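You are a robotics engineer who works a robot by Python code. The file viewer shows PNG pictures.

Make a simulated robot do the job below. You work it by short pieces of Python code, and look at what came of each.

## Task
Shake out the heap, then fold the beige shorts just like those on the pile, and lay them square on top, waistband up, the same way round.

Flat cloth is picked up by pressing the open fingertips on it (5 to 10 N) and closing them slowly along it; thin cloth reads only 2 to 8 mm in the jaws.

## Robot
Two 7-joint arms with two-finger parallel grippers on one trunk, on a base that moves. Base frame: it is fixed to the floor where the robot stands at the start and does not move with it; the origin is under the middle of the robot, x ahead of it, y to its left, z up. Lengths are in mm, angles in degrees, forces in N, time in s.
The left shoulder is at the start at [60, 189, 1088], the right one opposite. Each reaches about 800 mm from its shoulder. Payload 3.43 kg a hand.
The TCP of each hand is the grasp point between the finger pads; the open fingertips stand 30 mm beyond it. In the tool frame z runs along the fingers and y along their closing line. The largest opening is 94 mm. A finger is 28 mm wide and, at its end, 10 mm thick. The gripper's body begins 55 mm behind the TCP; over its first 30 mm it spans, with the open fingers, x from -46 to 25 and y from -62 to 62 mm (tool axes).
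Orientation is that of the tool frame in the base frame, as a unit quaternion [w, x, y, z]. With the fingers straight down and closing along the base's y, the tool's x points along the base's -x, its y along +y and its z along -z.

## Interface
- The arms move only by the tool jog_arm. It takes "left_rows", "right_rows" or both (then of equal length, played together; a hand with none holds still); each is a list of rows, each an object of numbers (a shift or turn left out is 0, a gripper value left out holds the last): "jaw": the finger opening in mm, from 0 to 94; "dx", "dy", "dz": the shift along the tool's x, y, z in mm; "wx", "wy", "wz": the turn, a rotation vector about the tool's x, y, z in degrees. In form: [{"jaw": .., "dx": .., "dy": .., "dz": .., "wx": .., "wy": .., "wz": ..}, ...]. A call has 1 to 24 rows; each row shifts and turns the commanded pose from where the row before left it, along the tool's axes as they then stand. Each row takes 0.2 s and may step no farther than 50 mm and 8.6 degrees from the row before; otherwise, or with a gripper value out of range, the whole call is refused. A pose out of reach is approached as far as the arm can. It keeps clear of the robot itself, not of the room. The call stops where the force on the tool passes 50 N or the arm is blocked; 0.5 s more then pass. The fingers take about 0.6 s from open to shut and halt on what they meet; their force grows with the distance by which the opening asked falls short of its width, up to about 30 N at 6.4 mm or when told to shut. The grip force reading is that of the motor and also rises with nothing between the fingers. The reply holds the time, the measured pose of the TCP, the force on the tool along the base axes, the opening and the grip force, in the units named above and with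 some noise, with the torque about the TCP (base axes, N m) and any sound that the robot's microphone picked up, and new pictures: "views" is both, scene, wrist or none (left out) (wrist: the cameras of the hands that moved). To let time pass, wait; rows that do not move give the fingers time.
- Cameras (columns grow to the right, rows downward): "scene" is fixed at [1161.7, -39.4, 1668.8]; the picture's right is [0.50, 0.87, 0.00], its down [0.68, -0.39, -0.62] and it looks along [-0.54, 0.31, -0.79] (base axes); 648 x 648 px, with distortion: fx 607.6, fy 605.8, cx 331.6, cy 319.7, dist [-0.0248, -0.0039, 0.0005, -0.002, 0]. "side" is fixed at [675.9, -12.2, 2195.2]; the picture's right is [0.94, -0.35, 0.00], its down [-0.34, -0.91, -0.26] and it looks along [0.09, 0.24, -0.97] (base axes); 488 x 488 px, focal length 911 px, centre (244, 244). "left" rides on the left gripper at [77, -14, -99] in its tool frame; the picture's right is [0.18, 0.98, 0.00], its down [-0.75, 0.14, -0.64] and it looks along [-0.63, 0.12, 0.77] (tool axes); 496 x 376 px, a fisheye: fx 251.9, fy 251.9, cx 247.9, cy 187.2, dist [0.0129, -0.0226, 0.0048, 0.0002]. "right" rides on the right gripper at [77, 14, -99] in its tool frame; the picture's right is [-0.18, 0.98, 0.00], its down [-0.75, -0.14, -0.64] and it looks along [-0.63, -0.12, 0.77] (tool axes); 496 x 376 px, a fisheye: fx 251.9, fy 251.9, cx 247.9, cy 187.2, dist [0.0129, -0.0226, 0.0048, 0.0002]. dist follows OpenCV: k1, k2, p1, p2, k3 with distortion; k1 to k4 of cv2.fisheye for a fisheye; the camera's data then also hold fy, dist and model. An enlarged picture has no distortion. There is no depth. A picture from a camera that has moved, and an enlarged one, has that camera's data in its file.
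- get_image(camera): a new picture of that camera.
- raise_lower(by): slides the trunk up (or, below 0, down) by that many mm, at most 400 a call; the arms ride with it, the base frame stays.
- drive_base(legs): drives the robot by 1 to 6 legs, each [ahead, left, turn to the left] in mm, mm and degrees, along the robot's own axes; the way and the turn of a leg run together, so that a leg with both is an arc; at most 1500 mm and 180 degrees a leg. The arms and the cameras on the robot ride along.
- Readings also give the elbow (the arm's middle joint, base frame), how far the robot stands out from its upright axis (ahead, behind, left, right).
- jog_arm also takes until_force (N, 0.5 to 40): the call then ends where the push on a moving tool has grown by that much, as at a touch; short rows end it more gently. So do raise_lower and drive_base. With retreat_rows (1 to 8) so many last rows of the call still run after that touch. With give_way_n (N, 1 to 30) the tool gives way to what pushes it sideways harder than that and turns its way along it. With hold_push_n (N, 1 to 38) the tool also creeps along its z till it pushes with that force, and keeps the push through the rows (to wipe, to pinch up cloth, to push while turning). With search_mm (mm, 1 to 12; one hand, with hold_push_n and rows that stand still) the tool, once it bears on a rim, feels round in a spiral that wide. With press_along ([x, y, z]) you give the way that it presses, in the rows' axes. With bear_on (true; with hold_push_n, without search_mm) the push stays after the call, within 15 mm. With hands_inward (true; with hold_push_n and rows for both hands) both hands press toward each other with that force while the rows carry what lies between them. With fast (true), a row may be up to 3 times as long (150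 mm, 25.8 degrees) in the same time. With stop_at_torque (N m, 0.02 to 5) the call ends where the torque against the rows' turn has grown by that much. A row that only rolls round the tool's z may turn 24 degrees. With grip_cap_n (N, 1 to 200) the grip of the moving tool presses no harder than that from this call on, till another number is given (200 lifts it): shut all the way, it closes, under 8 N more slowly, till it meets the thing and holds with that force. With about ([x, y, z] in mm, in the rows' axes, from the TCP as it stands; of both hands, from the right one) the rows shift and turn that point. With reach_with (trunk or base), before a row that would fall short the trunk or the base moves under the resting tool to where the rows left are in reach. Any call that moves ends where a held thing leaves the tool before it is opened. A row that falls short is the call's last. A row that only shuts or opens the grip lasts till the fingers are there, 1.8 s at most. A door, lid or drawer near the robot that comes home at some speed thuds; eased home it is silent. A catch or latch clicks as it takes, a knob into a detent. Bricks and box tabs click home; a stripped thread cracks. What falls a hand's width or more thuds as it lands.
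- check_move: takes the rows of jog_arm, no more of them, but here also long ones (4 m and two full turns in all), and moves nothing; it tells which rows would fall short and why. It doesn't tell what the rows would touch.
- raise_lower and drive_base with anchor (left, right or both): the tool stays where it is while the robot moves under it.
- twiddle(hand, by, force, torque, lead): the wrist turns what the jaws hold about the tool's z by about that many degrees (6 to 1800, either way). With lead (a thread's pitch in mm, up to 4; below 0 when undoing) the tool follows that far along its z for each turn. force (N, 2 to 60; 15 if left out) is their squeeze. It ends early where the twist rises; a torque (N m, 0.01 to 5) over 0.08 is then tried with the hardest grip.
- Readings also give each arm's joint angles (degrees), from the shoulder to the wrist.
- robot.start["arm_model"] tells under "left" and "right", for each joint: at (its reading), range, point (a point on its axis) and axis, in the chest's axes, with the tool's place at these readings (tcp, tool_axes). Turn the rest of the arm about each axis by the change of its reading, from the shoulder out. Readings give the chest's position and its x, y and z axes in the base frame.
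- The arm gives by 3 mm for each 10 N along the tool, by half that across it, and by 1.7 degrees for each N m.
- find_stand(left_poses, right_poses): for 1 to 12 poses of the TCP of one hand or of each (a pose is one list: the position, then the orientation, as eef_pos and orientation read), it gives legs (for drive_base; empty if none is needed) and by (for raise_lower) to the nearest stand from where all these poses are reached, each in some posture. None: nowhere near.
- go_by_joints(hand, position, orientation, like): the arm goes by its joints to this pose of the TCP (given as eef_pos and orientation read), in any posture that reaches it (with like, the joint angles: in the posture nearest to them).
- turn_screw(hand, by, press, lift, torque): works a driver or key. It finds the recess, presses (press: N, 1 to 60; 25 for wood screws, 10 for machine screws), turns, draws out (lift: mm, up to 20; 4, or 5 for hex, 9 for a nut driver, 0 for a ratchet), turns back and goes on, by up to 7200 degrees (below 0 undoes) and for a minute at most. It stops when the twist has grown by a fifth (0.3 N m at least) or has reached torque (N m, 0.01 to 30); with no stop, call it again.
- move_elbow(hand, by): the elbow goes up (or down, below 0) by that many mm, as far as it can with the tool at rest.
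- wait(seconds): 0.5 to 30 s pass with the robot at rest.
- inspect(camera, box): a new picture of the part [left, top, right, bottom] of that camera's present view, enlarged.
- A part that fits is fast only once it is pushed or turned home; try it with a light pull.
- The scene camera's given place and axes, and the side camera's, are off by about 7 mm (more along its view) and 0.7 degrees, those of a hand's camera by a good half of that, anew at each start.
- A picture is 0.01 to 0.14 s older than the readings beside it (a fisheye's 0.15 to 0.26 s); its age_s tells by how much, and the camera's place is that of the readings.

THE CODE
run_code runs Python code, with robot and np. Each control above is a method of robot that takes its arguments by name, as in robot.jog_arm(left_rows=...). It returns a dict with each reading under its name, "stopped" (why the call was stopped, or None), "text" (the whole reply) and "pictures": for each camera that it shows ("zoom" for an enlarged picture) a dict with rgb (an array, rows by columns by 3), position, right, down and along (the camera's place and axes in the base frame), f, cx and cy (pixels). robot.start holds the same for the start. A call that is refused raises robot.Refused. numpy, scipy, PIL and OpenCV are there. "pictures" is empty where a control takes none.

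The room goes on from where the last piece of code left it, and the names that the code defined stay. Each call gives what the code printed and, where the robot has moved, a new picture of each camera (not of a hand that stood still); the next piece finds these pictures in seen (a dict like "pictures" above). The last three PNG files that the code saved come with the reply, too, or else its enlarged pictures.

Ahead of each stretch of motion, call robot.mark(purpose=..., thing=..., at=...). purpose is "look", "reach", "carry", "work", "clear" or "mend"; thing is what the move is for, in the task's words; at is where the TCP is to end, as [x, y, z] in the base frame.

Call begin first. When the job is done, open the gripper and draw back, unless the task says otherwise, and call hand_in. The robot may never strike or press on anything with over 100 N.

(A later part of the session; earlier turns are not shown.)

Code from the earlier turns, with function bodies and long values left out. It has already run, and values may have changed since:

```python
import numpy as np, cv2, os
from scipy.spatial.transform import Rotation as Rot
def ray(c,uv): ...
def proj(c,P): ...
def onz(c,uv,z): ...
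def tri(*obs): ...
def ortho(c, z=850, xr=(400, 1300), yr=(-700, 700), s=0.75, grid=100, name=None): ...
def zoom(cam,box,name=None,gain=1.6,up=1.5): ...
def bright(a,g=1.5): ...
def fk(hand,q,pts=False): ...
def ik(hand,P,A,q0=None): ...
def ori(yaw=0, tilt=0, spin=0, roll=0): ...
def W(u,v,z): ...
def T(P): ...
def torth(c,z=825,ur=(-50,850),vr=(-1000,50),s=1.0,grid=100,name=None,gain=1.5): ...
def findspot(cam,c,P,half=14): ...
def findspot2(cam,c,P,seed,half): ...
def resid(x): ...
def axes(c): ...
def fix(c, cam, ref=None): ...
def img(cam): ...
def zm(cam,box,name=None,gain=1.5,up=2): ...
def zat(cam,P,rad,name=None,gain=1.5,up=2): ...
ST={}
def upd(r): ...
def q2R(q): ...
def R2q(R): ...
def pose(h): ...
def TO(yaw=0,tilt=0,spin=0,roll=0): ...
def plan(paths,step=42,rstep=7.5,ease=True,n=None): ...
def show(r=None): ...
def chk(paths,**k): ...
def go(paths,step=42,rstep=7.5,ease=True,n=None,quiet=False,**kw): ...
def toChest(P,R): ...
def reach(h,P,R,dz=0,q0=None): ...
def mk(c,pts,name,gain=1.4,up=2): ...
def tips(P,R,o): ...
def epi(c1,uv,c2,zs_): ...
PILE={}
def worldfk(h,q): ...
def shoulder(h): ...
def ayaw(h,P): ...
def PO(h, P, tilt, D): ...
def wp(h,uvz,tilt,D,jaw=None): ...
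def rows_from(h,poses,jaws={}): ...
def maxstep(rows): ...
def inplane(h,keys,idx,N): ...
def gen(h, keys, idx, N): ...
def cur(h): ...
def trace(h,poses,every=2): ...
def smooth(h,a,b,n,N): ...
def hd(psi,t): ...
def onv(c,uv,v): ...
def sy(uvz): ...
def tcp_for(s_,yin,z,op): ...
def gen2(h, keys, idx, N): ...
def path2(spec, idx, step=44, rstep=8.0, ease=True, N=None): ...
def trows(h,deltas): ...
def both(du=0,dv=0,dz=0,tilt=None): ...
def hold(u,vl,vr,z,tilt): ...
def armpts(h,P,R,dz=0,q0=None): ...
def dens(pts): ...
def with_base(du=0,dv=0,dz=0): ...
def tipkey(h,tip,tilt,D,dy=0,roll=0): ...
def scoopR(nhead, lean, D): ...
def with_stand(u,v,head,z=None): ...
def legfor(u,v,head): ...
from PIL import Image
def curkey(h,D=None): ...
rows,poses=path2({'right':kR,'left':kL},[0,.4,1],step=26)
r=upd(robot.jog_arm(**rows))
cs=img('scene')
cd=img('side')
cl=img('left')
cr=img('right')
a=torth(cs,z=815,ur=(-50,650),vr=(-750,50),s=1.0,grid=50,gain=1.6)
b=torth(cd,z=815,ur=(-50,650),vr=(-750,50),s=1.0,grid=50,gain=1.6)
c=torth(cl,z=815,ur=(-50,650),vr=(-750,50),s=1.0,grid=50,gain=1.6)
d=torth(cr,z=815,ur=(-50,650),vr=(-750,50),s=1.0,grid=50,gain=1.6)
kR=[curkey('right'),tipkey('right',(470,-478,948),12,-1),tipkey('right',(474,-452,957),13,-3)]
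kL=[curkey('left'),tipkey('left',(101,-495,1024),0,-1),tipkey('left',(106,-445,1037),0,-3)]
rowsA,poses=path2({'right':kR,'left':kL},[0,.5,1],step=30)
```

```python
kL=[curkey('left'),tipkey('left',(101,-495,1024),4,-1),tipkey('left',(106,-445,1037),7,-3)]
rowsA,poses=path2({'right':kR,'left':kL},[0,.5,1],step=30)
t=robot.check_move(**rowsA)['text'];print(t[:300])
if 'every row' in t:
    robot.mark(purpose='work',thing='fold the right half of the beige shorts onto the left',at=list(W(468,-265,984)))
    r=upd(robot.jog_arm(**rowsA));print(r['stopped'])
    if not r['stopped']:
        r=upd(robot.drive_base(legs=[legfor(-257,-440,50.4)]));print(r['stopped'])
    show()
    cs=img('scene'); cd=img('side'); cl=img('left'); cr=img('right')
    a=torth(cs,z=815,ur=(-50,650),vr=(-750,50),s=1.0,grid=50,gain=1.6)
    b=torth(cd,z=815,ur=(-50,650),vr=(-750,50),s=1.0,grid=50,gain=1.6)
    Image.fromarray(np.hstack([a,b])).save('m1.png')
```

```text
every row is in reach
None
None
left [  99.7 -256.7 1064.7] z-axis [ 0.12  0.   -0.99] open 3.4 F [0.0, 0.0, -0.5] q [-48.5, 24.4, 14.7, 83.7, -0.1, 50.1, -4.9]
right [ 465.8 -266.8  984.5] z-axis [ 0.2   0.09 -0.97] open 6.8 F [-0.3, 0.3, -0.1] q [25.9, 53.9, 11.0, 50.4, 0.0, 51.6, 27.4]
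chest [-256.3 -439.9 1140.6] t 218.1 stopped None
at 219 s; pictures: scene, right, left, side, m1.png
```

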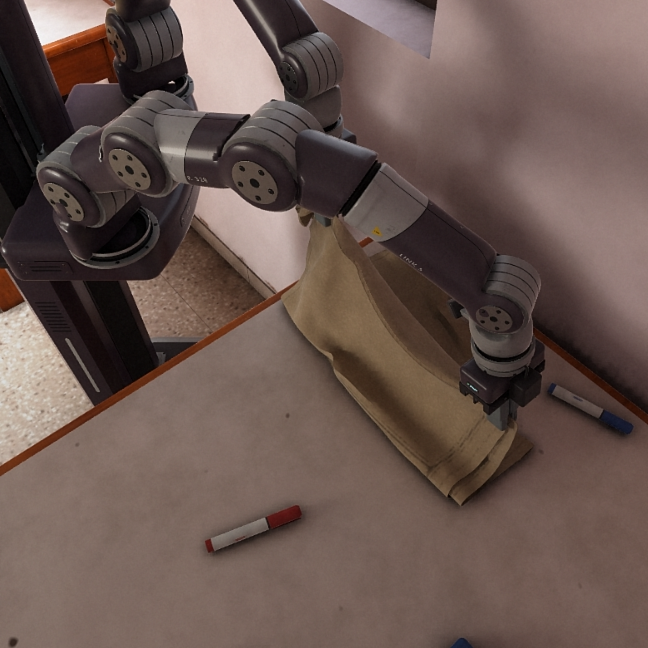

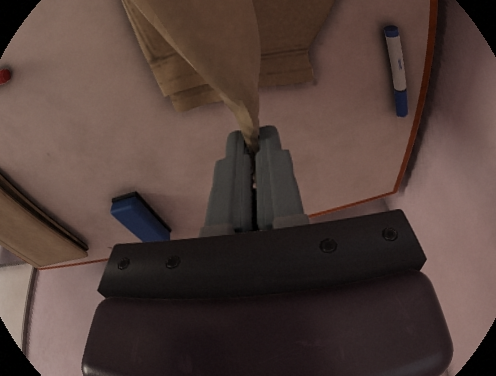

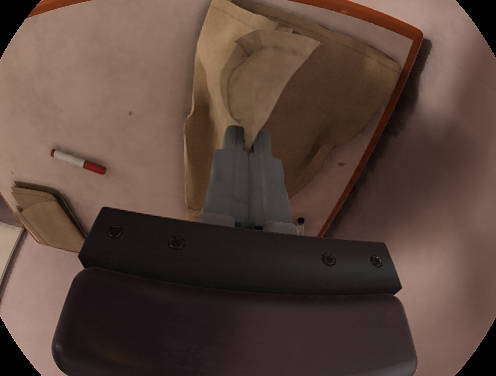

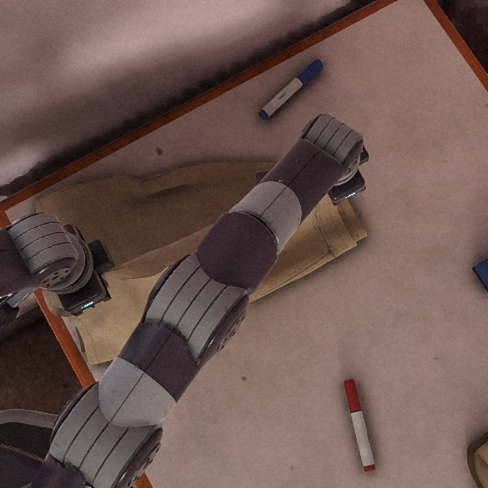

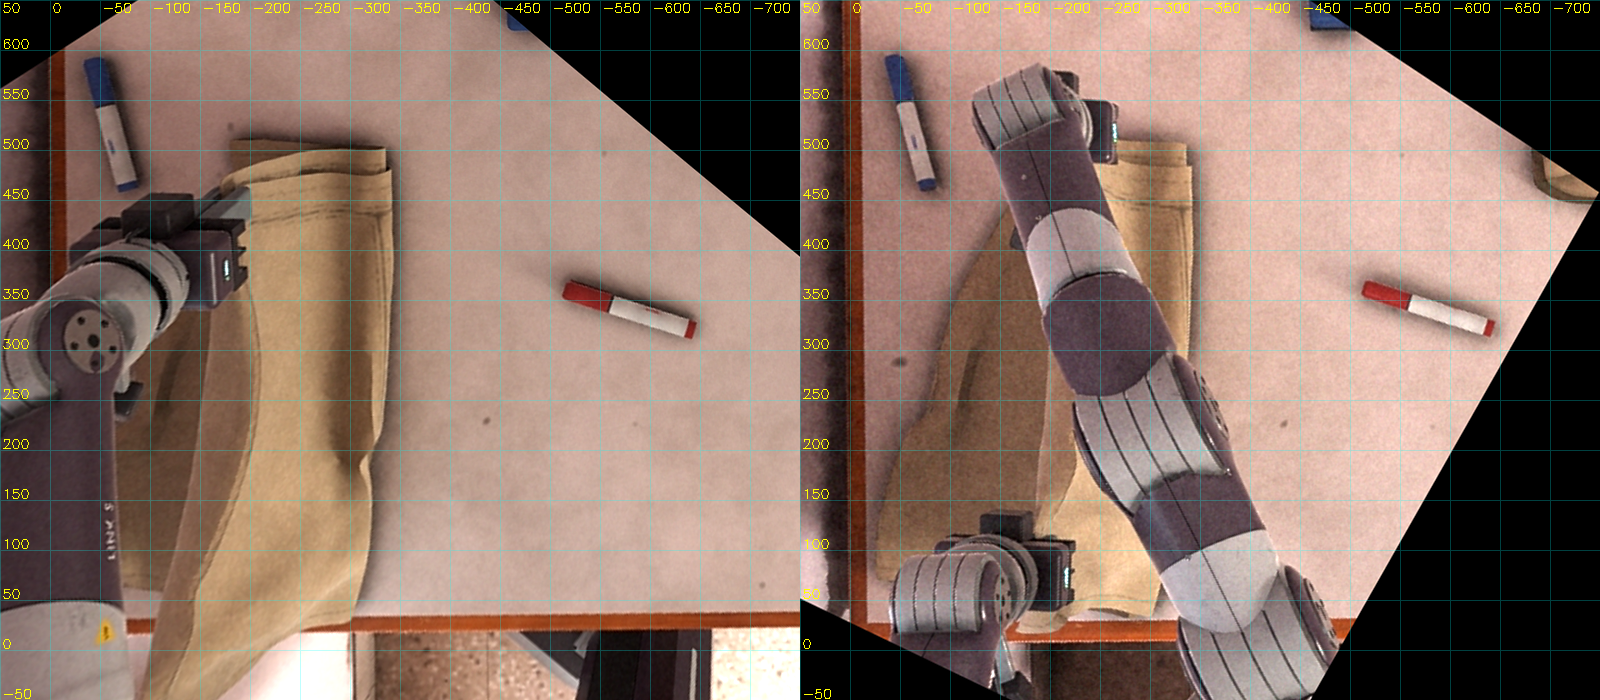

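```python
def curkeyD(h):
    P,R=pose(h);z=R[:,2];tilt=np.degrees(np.arccos(-z[2]));y=ayaw(h,P)
    best=min(np.arange(-200,200,.5),key=lambda D:Rot.from_matrix(TO(y,tilt,D-y).T@R).magnitude())
    return (*T(P),0,tilt,0,best)
kR=[curkeyD('right'),tipkey('right',(481,-248,895),15,-7),tipkey('right',(492,-215,850),17,-10)]
kL=[curkeyD('left'),tipkey('left',(112,-172,955),3,-6),tipkey('left',(124,-90,862),0,-8)]
print(np.round(kR),np.round(kL))
rowsC,poses=path2({'right':kR,'left':kL},[0,.5,1],step=26)
t=robot.check_move(**rowsC)['text'];print(len(rowsC['left_rows']),t[:300])
if 'every row' in t:
    robot.mark(purpose='work',thing='fold the right half of the beige shorts onto the left',at=list(poses['right'][-1][0]))
    r=upd(robot.jog_arm(**rowsC));print(r['stopped'])
    show()
    cs=img('scene'); cd=img('side'); cl=img('left'); cr=img('right')
    a=torth(cs,z=825,ur=(-50,650),vr=(-500,50),s=1.3,grid=50,gain=1.6)
    b=torth(cd,z=825,ur=(-50,650),vr=(-500,50),s=1.3,grid=50,gain=1.6)
    Image.fromarray(np.hstack([a,b])).save('m1.png')
```

```text
[[ 466. -267.  984.    0.   13.    0.   -3.]
 [ 474. -251.  922.    0.   15.    0.   -7.]
 [ 485. -219.  877.    0.   17.    0.  -10.]] [[ 100. -257. 1065.    0.    7.    0.   -3.]
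 [ 111. -172.  983.    0.    3.    0.   -6.]
 [ 124.  -90.  890.    0.    0.    0.   -8.]]
11 every row is in reach
None
left [123.8 -89.3 890.1] z-axis [ 0.  0. -1.] open 3.4 F [0.5, -0.4, 0.2] q [-30.0, 56.4, 14.0, 60.8, -0.2, 48.3, -28.2]
right [ 485.1 -218.1  876.4] z-axis [ 0.26  0.13 -0.96] open 6.8 F [-0.7, 1.1, 0.3] q [22.6, 74.6, 7.5, 35.7, -0.2, 45.0, 38.0]
chest [-256.3 -439.  1140.3] t 221.7 stopped None
at 222 s; pictures: scene, right, left, side, m1.png
```

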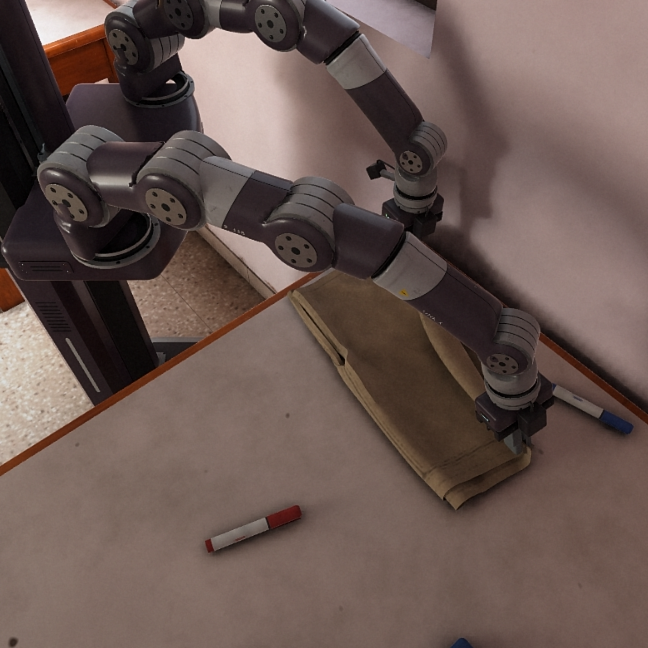

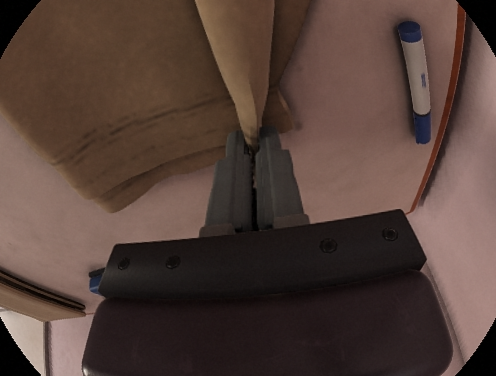

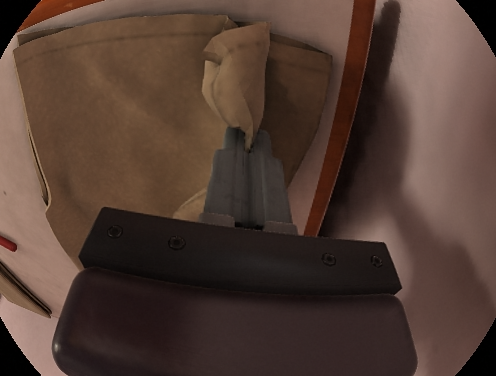

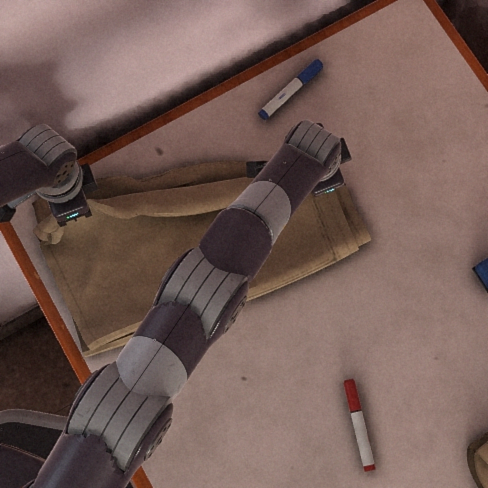

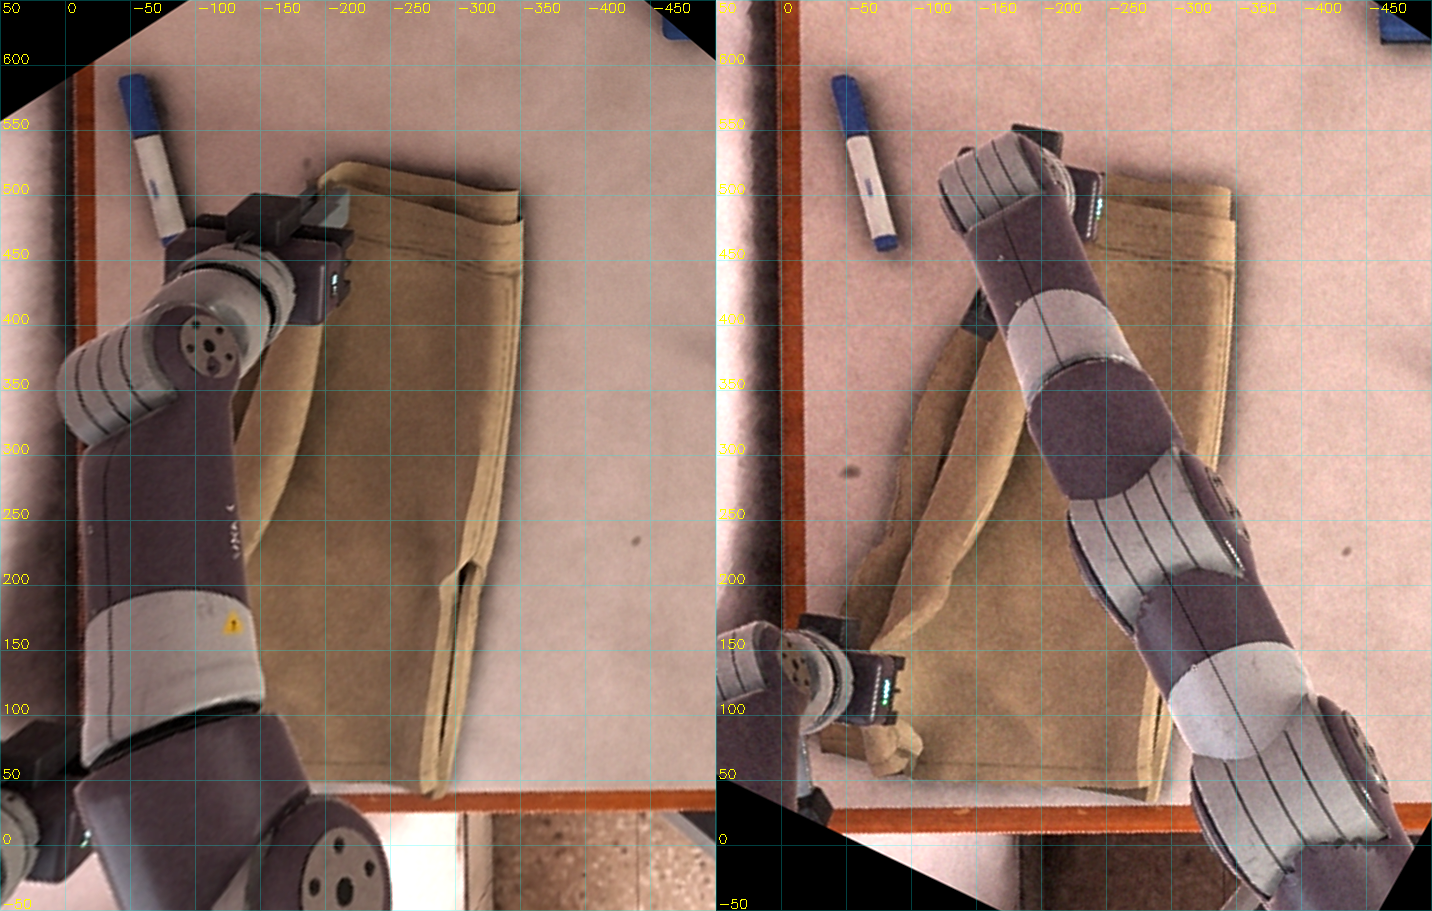

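```python
z1=zm('scene',[410,390,560,530],'z1.png',gain=1.7,up=1)
z2=zm('right',[60,0,360,230],'z2.png',gain=1.9,up=1)
z3=zm('left',[0,0,380,260],'z3.png',gain=1.9,up=1)
print(z1['rgb'].shape,z2['rgb'].shape)
for n,c,uv in [('low corner',cr,(299,128)),('fold top',cr,(112,212))]:
    for z in (815,825,835): print(n,z,T(onz(c,uv,z)).round())
```

```text
(648, 648, 3) (496, 496, 3)
low corner 815 [ 520. -178.  815.]
low corner 825 [ 510. -180.  825.]
low corner 835 [ 501. -182.  835.]
fold top 815 [ 524. -362.  815.]
fold top 825 [ 514. -350.  825.]
fold top 835 [ 504. -339.  835.]
at 222 s; pictures: z1.png, z2.png, z3.png
```

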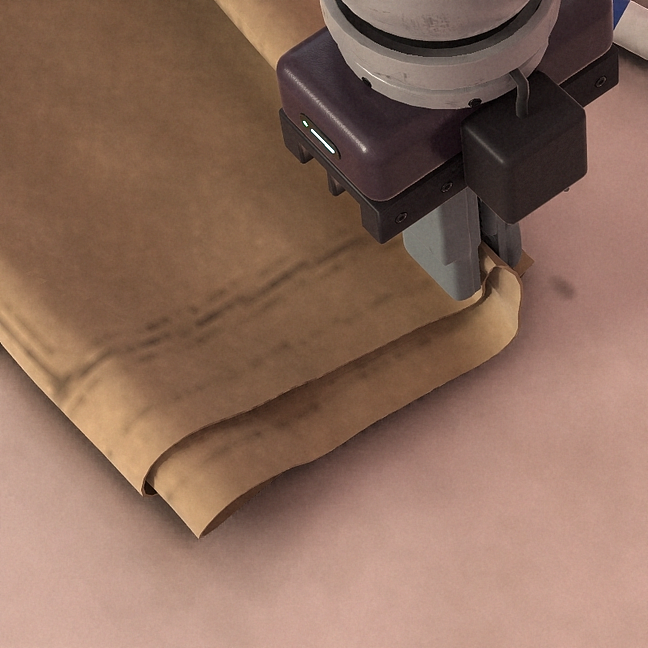

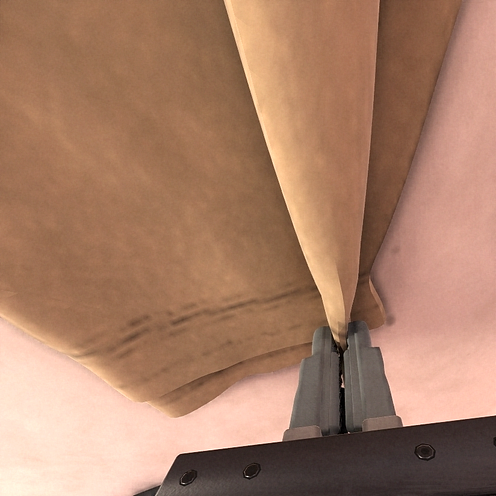

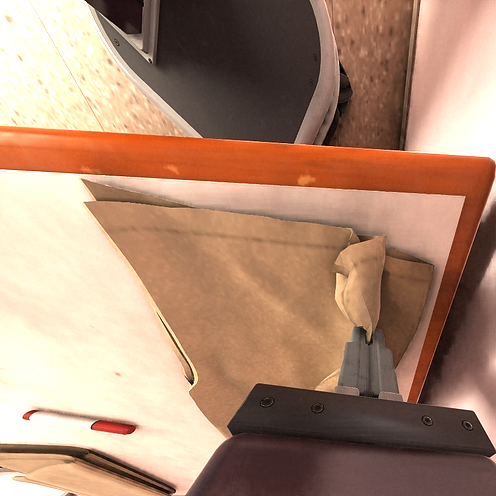

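```python
kR=[curkeyD('right'),tipkey('right',(494,-219,838),17,-10)]
kL=[curkeyD('left'),tipkey('left',(129,-89,842),0,-8)]
rows,poses=path2({'right':kR,'left':kL},[0,1],N=2,ease=False)
for h in ('left','right'): rows[h+'_rows']+=[{'jaw':22},{'jaw':40}]
r=upd(robot.jog_arm(**rows));print(r['stopped']);show()
robot.mark(purpose='clear',thing='beige shorts',at=list(W(440,-205,990)))
kR=[curkeyD('right'),tipkey('right',(492,-206,880),17,-10),tipkey('right',(450,-200,960),15,-8)]
kL=[curkeyD('left'),tipkey('left',(129,-76,885),0,-8),tipkey('left',(105,-75,965),0,-8)]
rows,poses=path2({'right':kR,'left':kL},[0,.4,1],step=30)
t=robot.check_move(**rows)['text'];print(t[:200])
if 'every row' in t:
    r=upd(robot.jog_arm(**rows));print(r['stopped']);show()
    cs=img('scene'); cd=img('side'); cl=img('left'); cr=img('right')
    a=torth(cs,z=825,ur=(-50,650),vr=(-500,50),s=1.3,grid=50,gain=1.6)
    b=torth(cd,z=825,ur=(-50,650),vr=(-500,50),s=1.3,grid=50,gain=1.6)
    Image.fromarray(np.hstack([a,b])).save('m1.png')
```

```text
None
left [128.7 -89.  869.2] z-axis [-0. -0. -1.] open 40.6 F [0.0, 0.2, 0.3] q [-30.1, 60.8, 13.2, 57.3, -0.1, 48.8, -28.2]
right [ 487.2 -223.1  864.8] z-axis [ 0.26  0.13 -0.96] open 39.7 F [-0.2, 0.6, 0.7] q [23.2, 76.5, 7.2, 34.6, 0.1, 44.7, 37.2]
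chest [-256.  -438.9 1140.3] t 227.8 stopped None
left hand would fall short: row 5 (row 5: joint 6 at its end (1 is at the shoulder); short by 6.0 mm and 0.0 degrees; the last pose is in reach with the trunk moved by 50.0 mm; with reach_with the rob
at 228 s; pictures: scene, right, left, side
```

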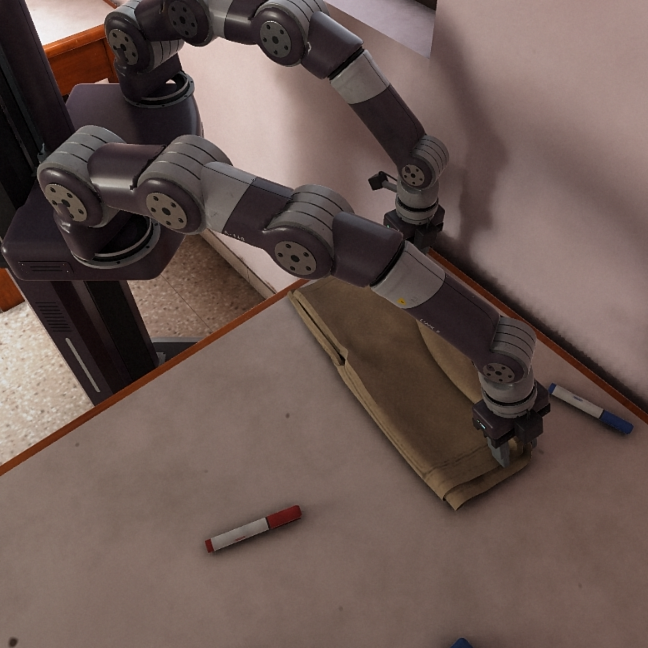

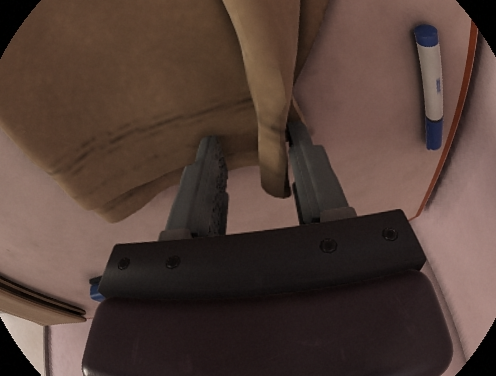

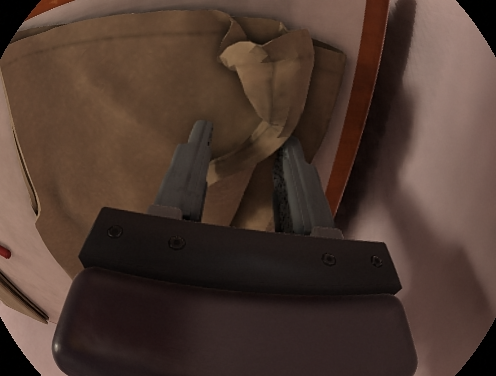

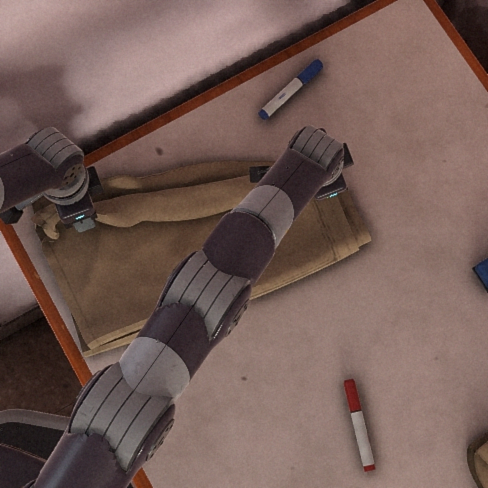

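```python
kR=[curkeyD('right'),tipkey('right',(494,-192,842),20,-10),tipkey('right',(492,-168,857),23,-10),tipkey('right',(470,-170,920),22,-10),tipkey('right',(430,-195,975),18,-8)]
kL=[curkeyD('left'),tipkey('left',(129,-67,844),1,-8),tipkey('left',(128,-52,858),3,-8),tipkey('left',(120,-60,920),6,-8),tipkey('left',(105,-85,968),9,-8)]
rows,poses=path2({'right':kR,'left':kL},[0,1,2,3,4],step=20)
t=robot.check_move(**rows)['text'];print(len(rows['left_rows']),t[:200])
if 'every row' in t:
    robot.mark(purpose='clear',thing='beige shorts',at=list(poses['right'][-1][0]))
    r=upd(robot.jog_arm(**rows));print(r['stopped']);show()
    cs=img('scene'); cd=img('side'); cl=img('left'); cr=img('right')
    a=torth(cs,z=825,ur=(-50,650),vr=(-500,50),s=1.3,grid=50,gain=1.6)
    b=torth(cd,z=825,ur=(-50,650),vr=(-500,50),s=1.3,grid=50,gain=1.6)
    Image.fromarray(np.hstack([a,b])).save('m1.png')
```

```text
11 every row is in reach
None
left [102.1 -86.  995.9] z-axis [ 0.14  0.06 -0.99] open 40.6 F [-0.1, 0.2, -0.1] q [-28.7, 34.8, 17.3, 76.4, 0.0, 42.6, -30.2]
right [ 422.2 -200.8 1001.5] z-axis [ 0.26  0.17 -0.95] open 39.7 F [-0.2, 0.7, 0.4] q [18.4, 44.7, 16.3, 58.3, 0.6, 42.4, 39.8]
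chest [-256.2 -438.8 1140.3] t 230.6 stopped None
at 231 s; pictures: scene, right, left, side, m1.png
```

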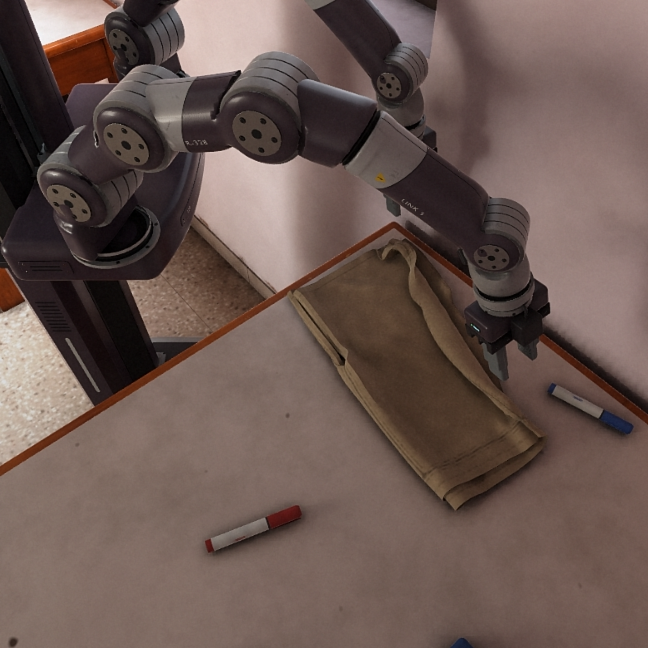

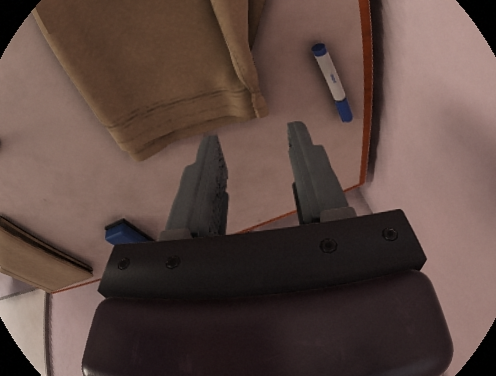

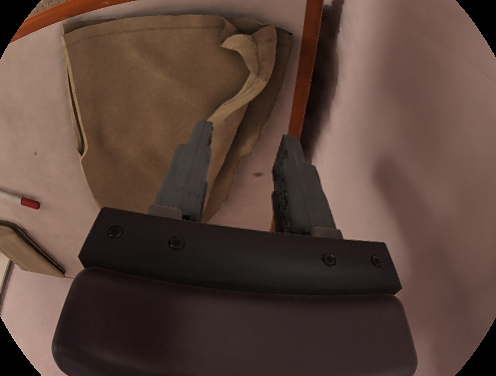

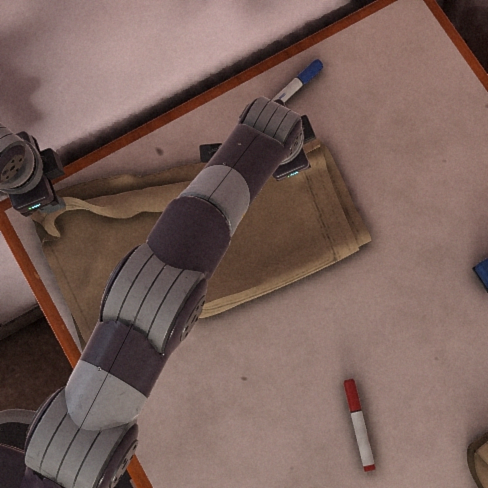

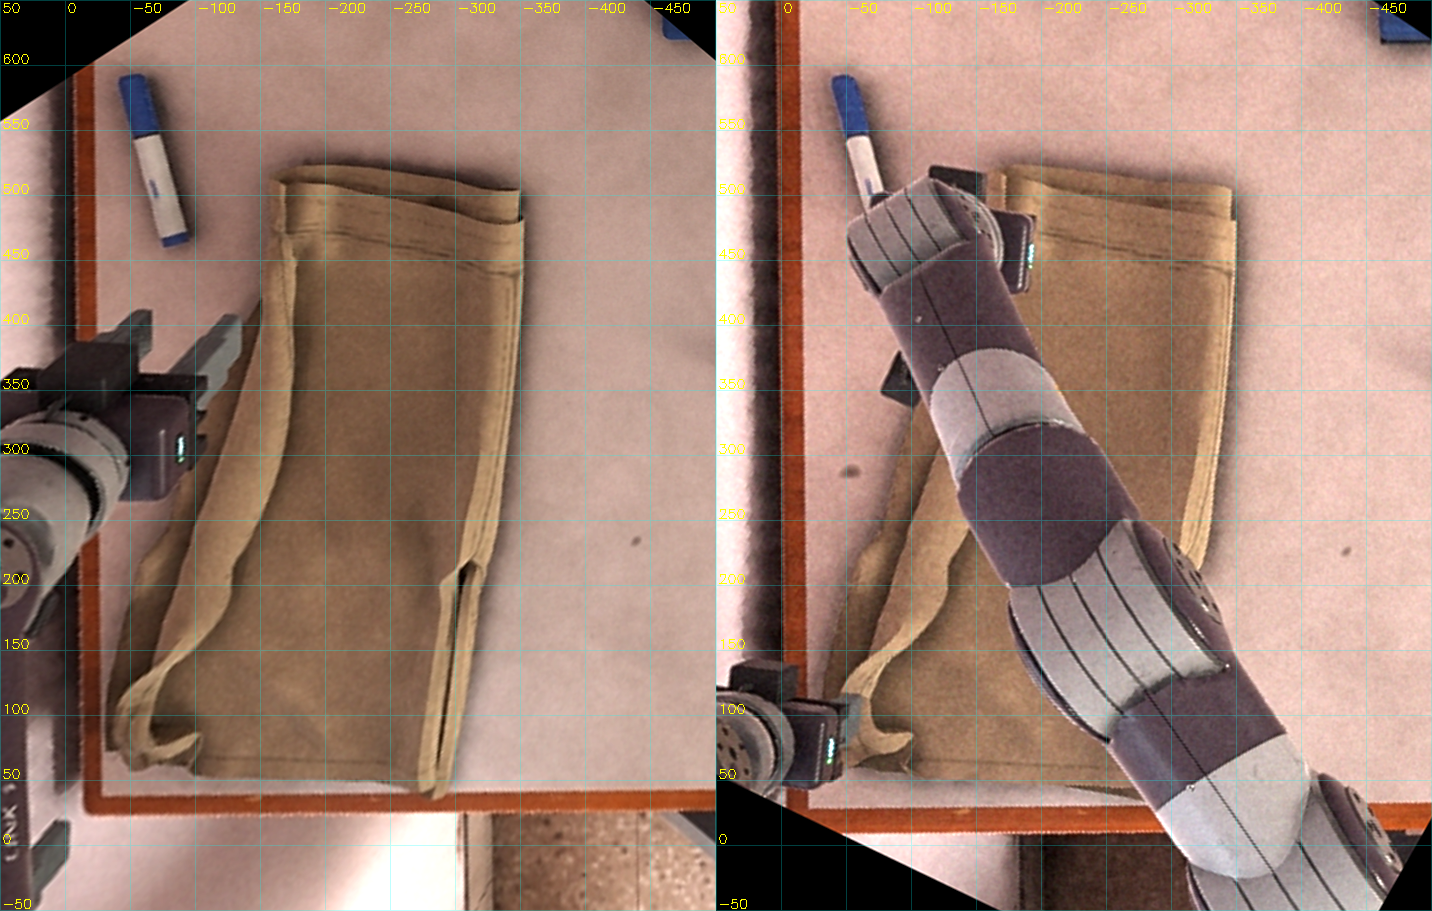

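```python
z1=zm('scene',[350,220,570,460],'z1.png',gain=1.7,up=1.5)
z2=zm('left',[150,0,330,180],'z2.png',gain=1.9,up=1.5)
z3=zm('side',[20,120,200,300],'z3.png',gain=1.9,up=1.5)
```

```text
at 231 s; pictures: z1.png, z2.png, z3.png
```

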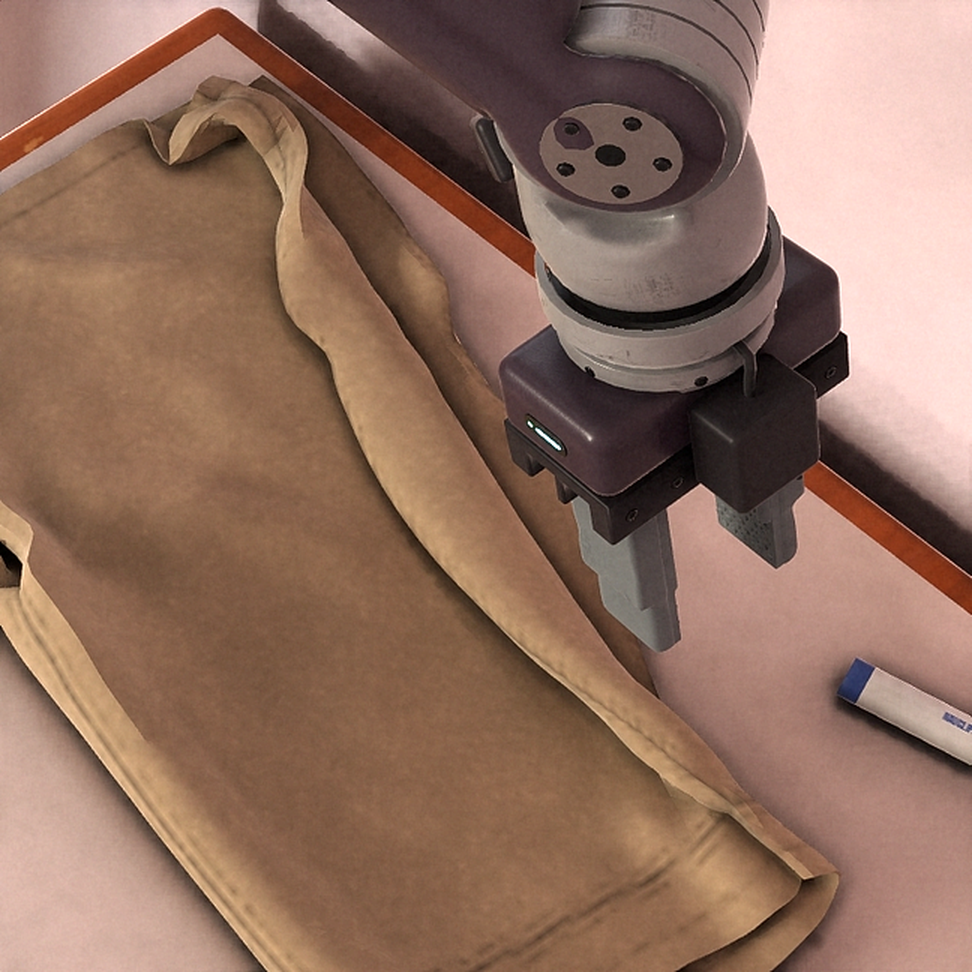

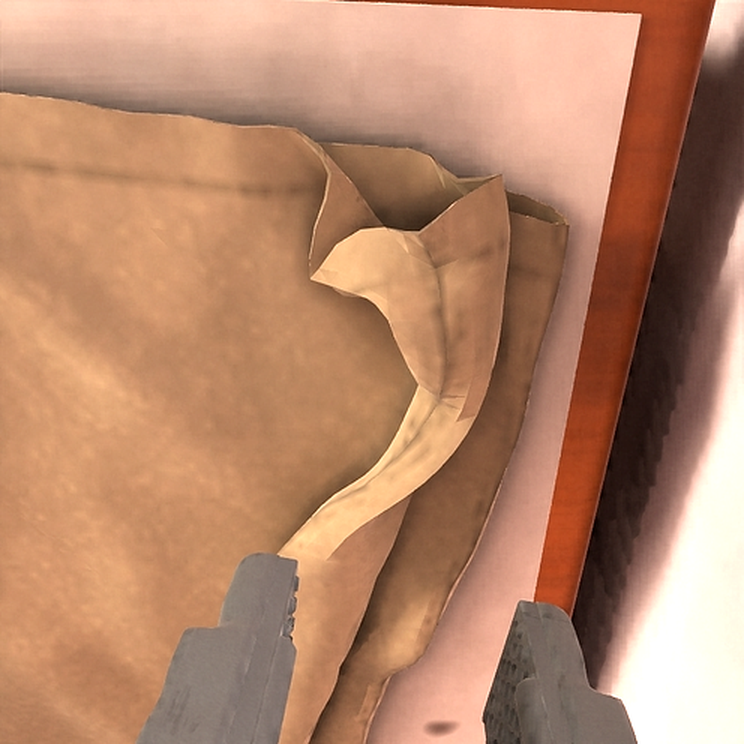

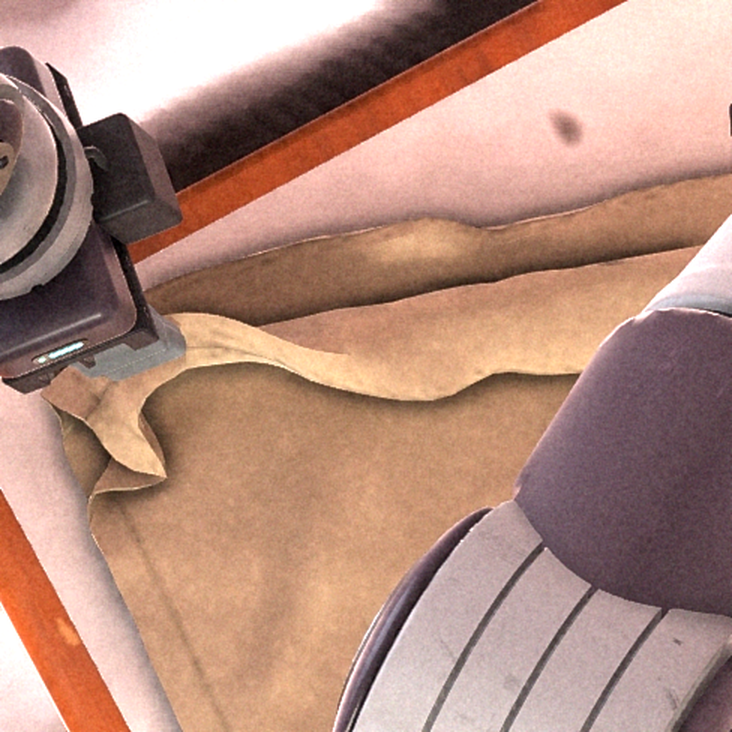

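```python
s=1.5
def tp(*a):
    r=tri(*a); return r
print('notch',tp((z1,(328/s,352/s)),(z3,(492/s,374/s))))
r=tri((z1,(328/s,352/s)),(z3,(492/s,374/s))); P=r[0] if isinstance(r,tuple) else r; print(T(P).round())
for n,obs in [('crumple tip',[(z1,(170/s,163/s)),(z3,(164/s,475/s)),(z2,(310/s,278/s))]),('low corner',[(z1,(264/s,76/s)),(z2,(568/s,224/s))]),('hem pt',[(z1,(147/s,122/s)),(z3,(92/s,525/s)),(z2,(300/s,130/s))])]:
    r=tri(*obs); P=r[0] if isinstance(r,tuple) else r; print(n,T(P).round(),r[1] if isinstance(r,tuple) else '')
r=tri((z3,(567/s,126/s)),(z2,(441/s,728/s))); P=r[0] if isinstance(r,tuple) else r; print('spot',T(P).round())
# plane sweep scene vs side on the mottled cloth
zs=zm('scene',[290,230,500,440],None,gain=1.5,up=1); zd=zm('side',[30,170,230,370],None,gain=1.5,up=1); zl=img('left')
def patch(c,u,v,z,r=22):
    im=torth(c,z=z,ur=(u-r,u+r),vr=(v-r,v+r),s=1.0,grid=0,gain=1.0).astype(np.float32).mean(2)
    im=cv2.GaussianBlur(im,(0,0),1.2)-cv2.GaussianBlur(im,(0,0),7);im-=im.mean();return im/np.linalg.norm(im)
for u,v in [(100,-150),(110,-220),(160,-160),(170,-200),(200,-170),(230,-180)]:
    zz=np.arange(800,860,1.);c=[(patch(zs,u,v,z)*patch(zd,u,v,z)).sum() for z in zz];print(u,v,zz[np.argmax(c)],round(max(c),2))
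```

```text
notch (array([672.7, 435. , 826.1]), array([0.7, 0.7]))
[ 215. -129.  826.]
crumple tip [  85. -103.  823.] [0.1 0.7 0.7]
low corner [ 70. -27. 819.] [0.6 0.6]
hem pt [  54. -101.  821.] [9.3 4.8 4.9]
spot [289. -47. 808.]
100 -150 818.0 0.76
110 -220 815.0 0.24
160 -160 817.0 0.08
170 -200 816.0 0.27
200 -170 815.0 0.21
230 -180 823.0 0.14
at 231 s; pictures: 406_zoom.png, 408_zoom.png
```

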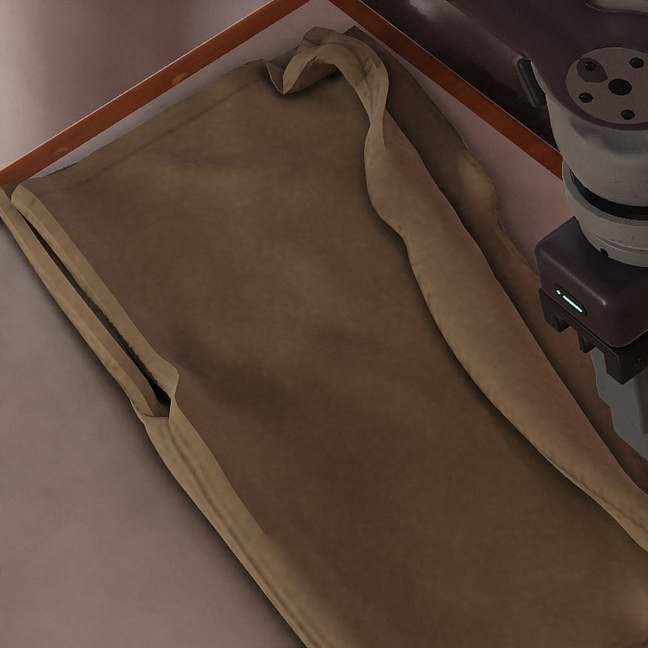

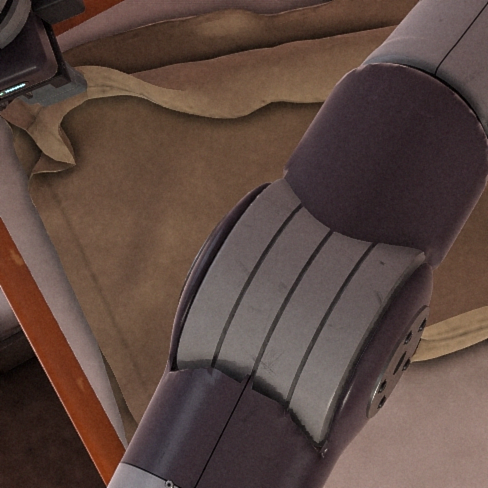

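```python
kR=[curkeyD('right'),(320,-195,950,0,7,0,35),(241,-184,875,0,0,0,71)]
rows,poses=path2({'right':kR},[0,.5,1],step=34)
N=len(rows['right_rows'])
for i,x in enumerate(rows['right_rows']): x['jaw']=float(40+(72-40)*min(1,(i+1)/6))
t=robot.check_move(**rows)['text'];print(N,t[:200]);trace('right',poses['right'],every=4)
if 'every row' in t:
    robot.mark(purpose='mend',thing='turned-back side edge of the beige shorts',at=list(W(241,-184,852)))
    r=upd(robot.jog_arm(**rows));print(r['stopped']);show()
```

```text
12 every row is in reach
right 0 [ 413. -201.  998.] [18. 44. 17. 59. -0. 42. 37.] 0.0 wrist [ 362. -233. 1194.]
right 4 [ 345. -197.  966.] [13. 40. 21. 68. -0. 42. 13.] 0.0 wrist [ 318. -218. 1168.]
right 8 [ 280. -191.  918.] [  8.  39.  25.  73.  -0.  39. -10.] 0.0 wrist [ 271. -198. 1122.]
right 11 [ 241. -184.  875.] [  4.  42.  28.  74.  -0.  36. -24.] 0.0 wrist [ 241. -184. 1080.]
None
left [101.2 -85.7 996.2] z-axis [ 0.14  0.06 -0.99] open 40.6 F [0.2, -0.2, 0.1] q [-28.7, 34.8, 17.3, 76.4, 0.0, 42.6, -30.2]
right [ 240.4 -182.9  874.9] z-axis [ 0. -0. -1.] open 71.9 F [-0.9, 0.4, 0.7] q [4.0, 41.9, 28.3, 73.7, -0.3, 35.8, -24.1]
chest [-256.7 -438.8 1140.5] t 233.4 stopped None
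at 233 s; pictures: scene, right, side
```

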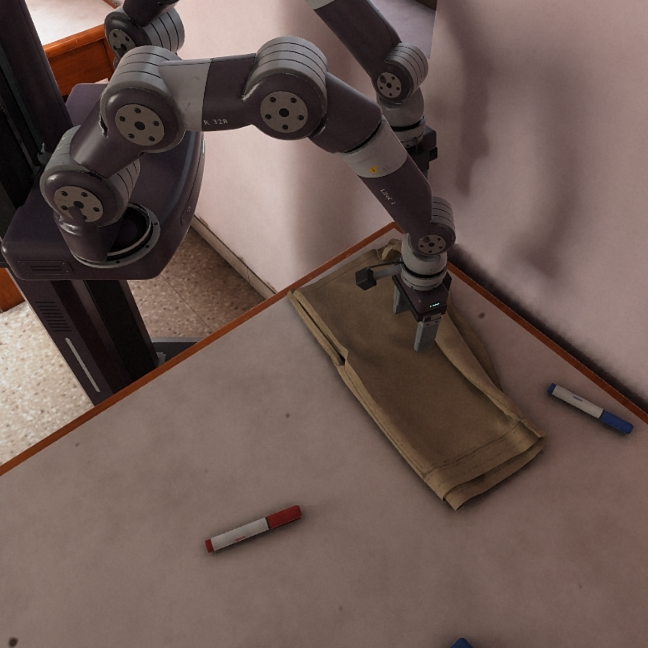

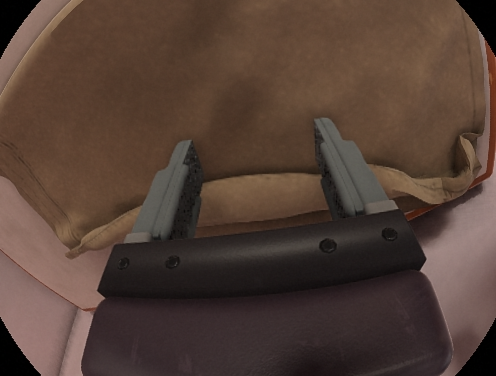

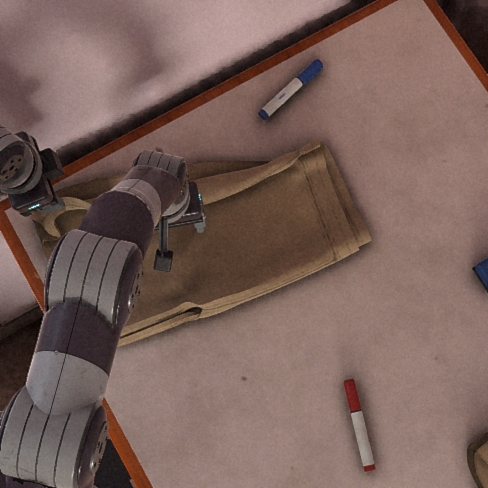

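```python
r=upd(robot.jog_arm(right_rows=[{'dz':9},{'dz':8}]+[{'dz':3}]*6,until_force=2));show();print(r['stopped'])
zt=T(pose('right')[0])[2]
z0=max(zt+4,851);print(zt,z0)
kR=[curkeyD('right'),(244,-176,z0,0,0,0,71),(258,-135,z0,0,0,0,71),(268,-105,z0+6,0,1,0,71),(277,-78,z0+20,0,4,0,71),(272,-85,z0+70,0,7,0,71)]
rows,poses=path2({'right':kR},[0,.3,1.3,2.1,3,4],step=13)
t=robot.check_move(**rows)['text'];print(len(rows['right_rows']),t[:200])
if 'every row' in t and zt<862:
    robot.mark(purpose='mend',thing='turned-back side edge of the beige shorts',at=list(poses['right'][-1][0]))
    r=upd(robot.jog_arm(**rows));print(r['stopped']);show()
```

```text
left [101.4 -85.6 996.1] z-axis [ 0.14  0.06 -0.99] open 40.6 F [0.1, -0.2, 0.3] q [-28.7, 34.8, 17.3, 76.4, 0.0, 42.7, -30.2]
right [ 240.6 -182.6  850.3] z-axis [ 0. -0. -1.] open 71.9 F [0.4, -0.7, 1.6] q [4.0, 45.4, 28.9, 71.8, -0.4, 33.8, -24.0]
chest [-256.6 -438.9 1140.4] t 235.6 stopped stopped in row 7 (right hand): the force on the tool changed by as much as was asked; the commanded pose now lies on the row's line, as far along as the tool got
stopped in row 7 (right hand): the force on the tool changed by as much as was asked; the commanded pose now lies on the row's line, as far along as the tool got
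850.3 854.3
14 every row is in reach
None
left [101.2 -85.6 996.2] z-axis [ 0.14  0.06 -0.99] open 40.6 F [0.0, -0.1, 0.3] q [-28.7, 34.8, 17.3, 76.4, 0.0, 42.7, -30.2]
right [272.  -86.2 923. ] z-axis [ 0.08  0.1  -0.99] open 71.9 F [0.0, 0.0, 0.4] q [-0.4, 51.7, 17.9, 57.3, 0.3, 46.0, -20.2]
chest [-256.7 -438.7 1140.5] t 238.6 stopped None
at 239 s; pictures: scene, right, side
```

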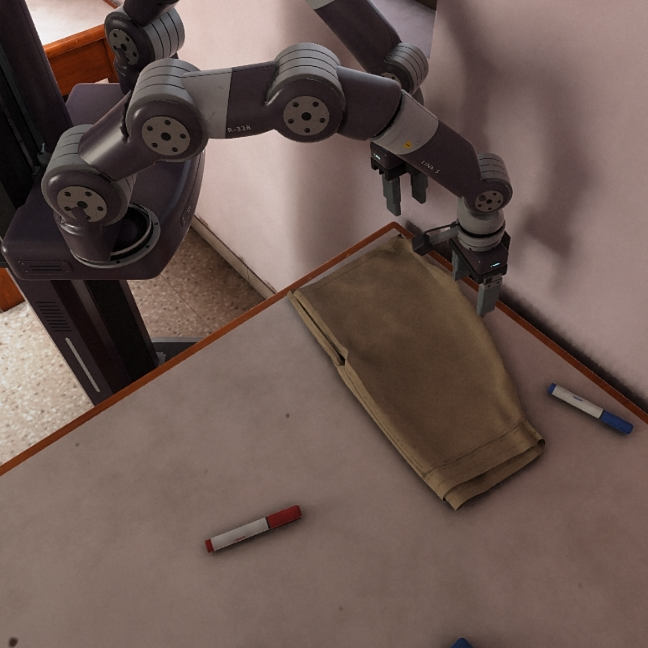

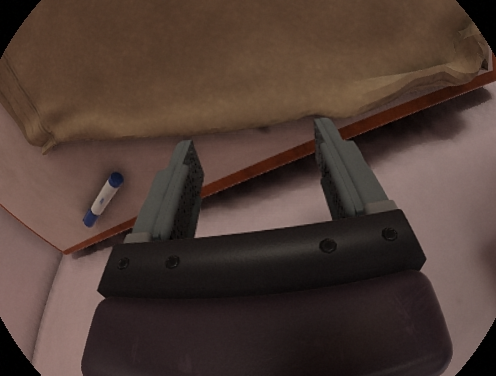

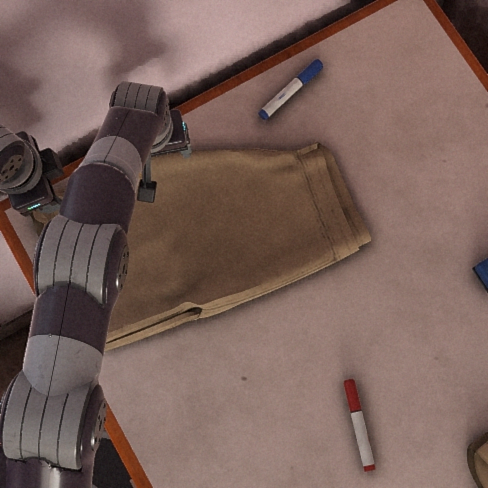

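```python
zs=zm('scene',[280,215,580,515],'z1.png',gain=1.6,up=1.5); cd=img('side'); cl=img('left'); cr=img('right')
a=torth(zs,z=820,ur=(-20,560),vr=(-400,40),s=1.3,grid=50,gain=1.6)
b=torth(cd,z=820,ur=(-20,560),vr=(-400,40),s=1.3,grid=50,gain=1.6)
c=torth(cl,z=820,ur=(-20,560),vr=(-400,40),s=1.3,grid=50,gain=1.6)
Image.fromarray(np.hstack([a,b,c])).save('m1.png')
z2=zm('left',[150,0,330,180],'z2.png',gain=1.9,up=1.5)
print(PILE)
```

```text
{'wb near top': array([1172.6, -322.8,  834.2]), 'wb near 2nd': array([1156.4, -317.4,  819.1]), 'wb far': array([1354.3, -275.9,  839.6]), 'fold far': array([1284.3,  -17.5,  839.3]), 'fold near': array([1019.3,  -86. ,  834. ]), 'hem1': array([1059.4, -283.3,  829.2]), 'hem2': array([1036.9, -274.9,  826.2]), 'hem3': array([1026.3, -265.3,  808.9]), 'fold near low': array([1016.1,  -75.2,  817.4]), 'table corner': array([1436.3, -348. ,  809.1]), 'spot': array([ 995.3, -259.9,  807.6])}
at 239 s; pictures: z1.png, m1.png, z2.png
```

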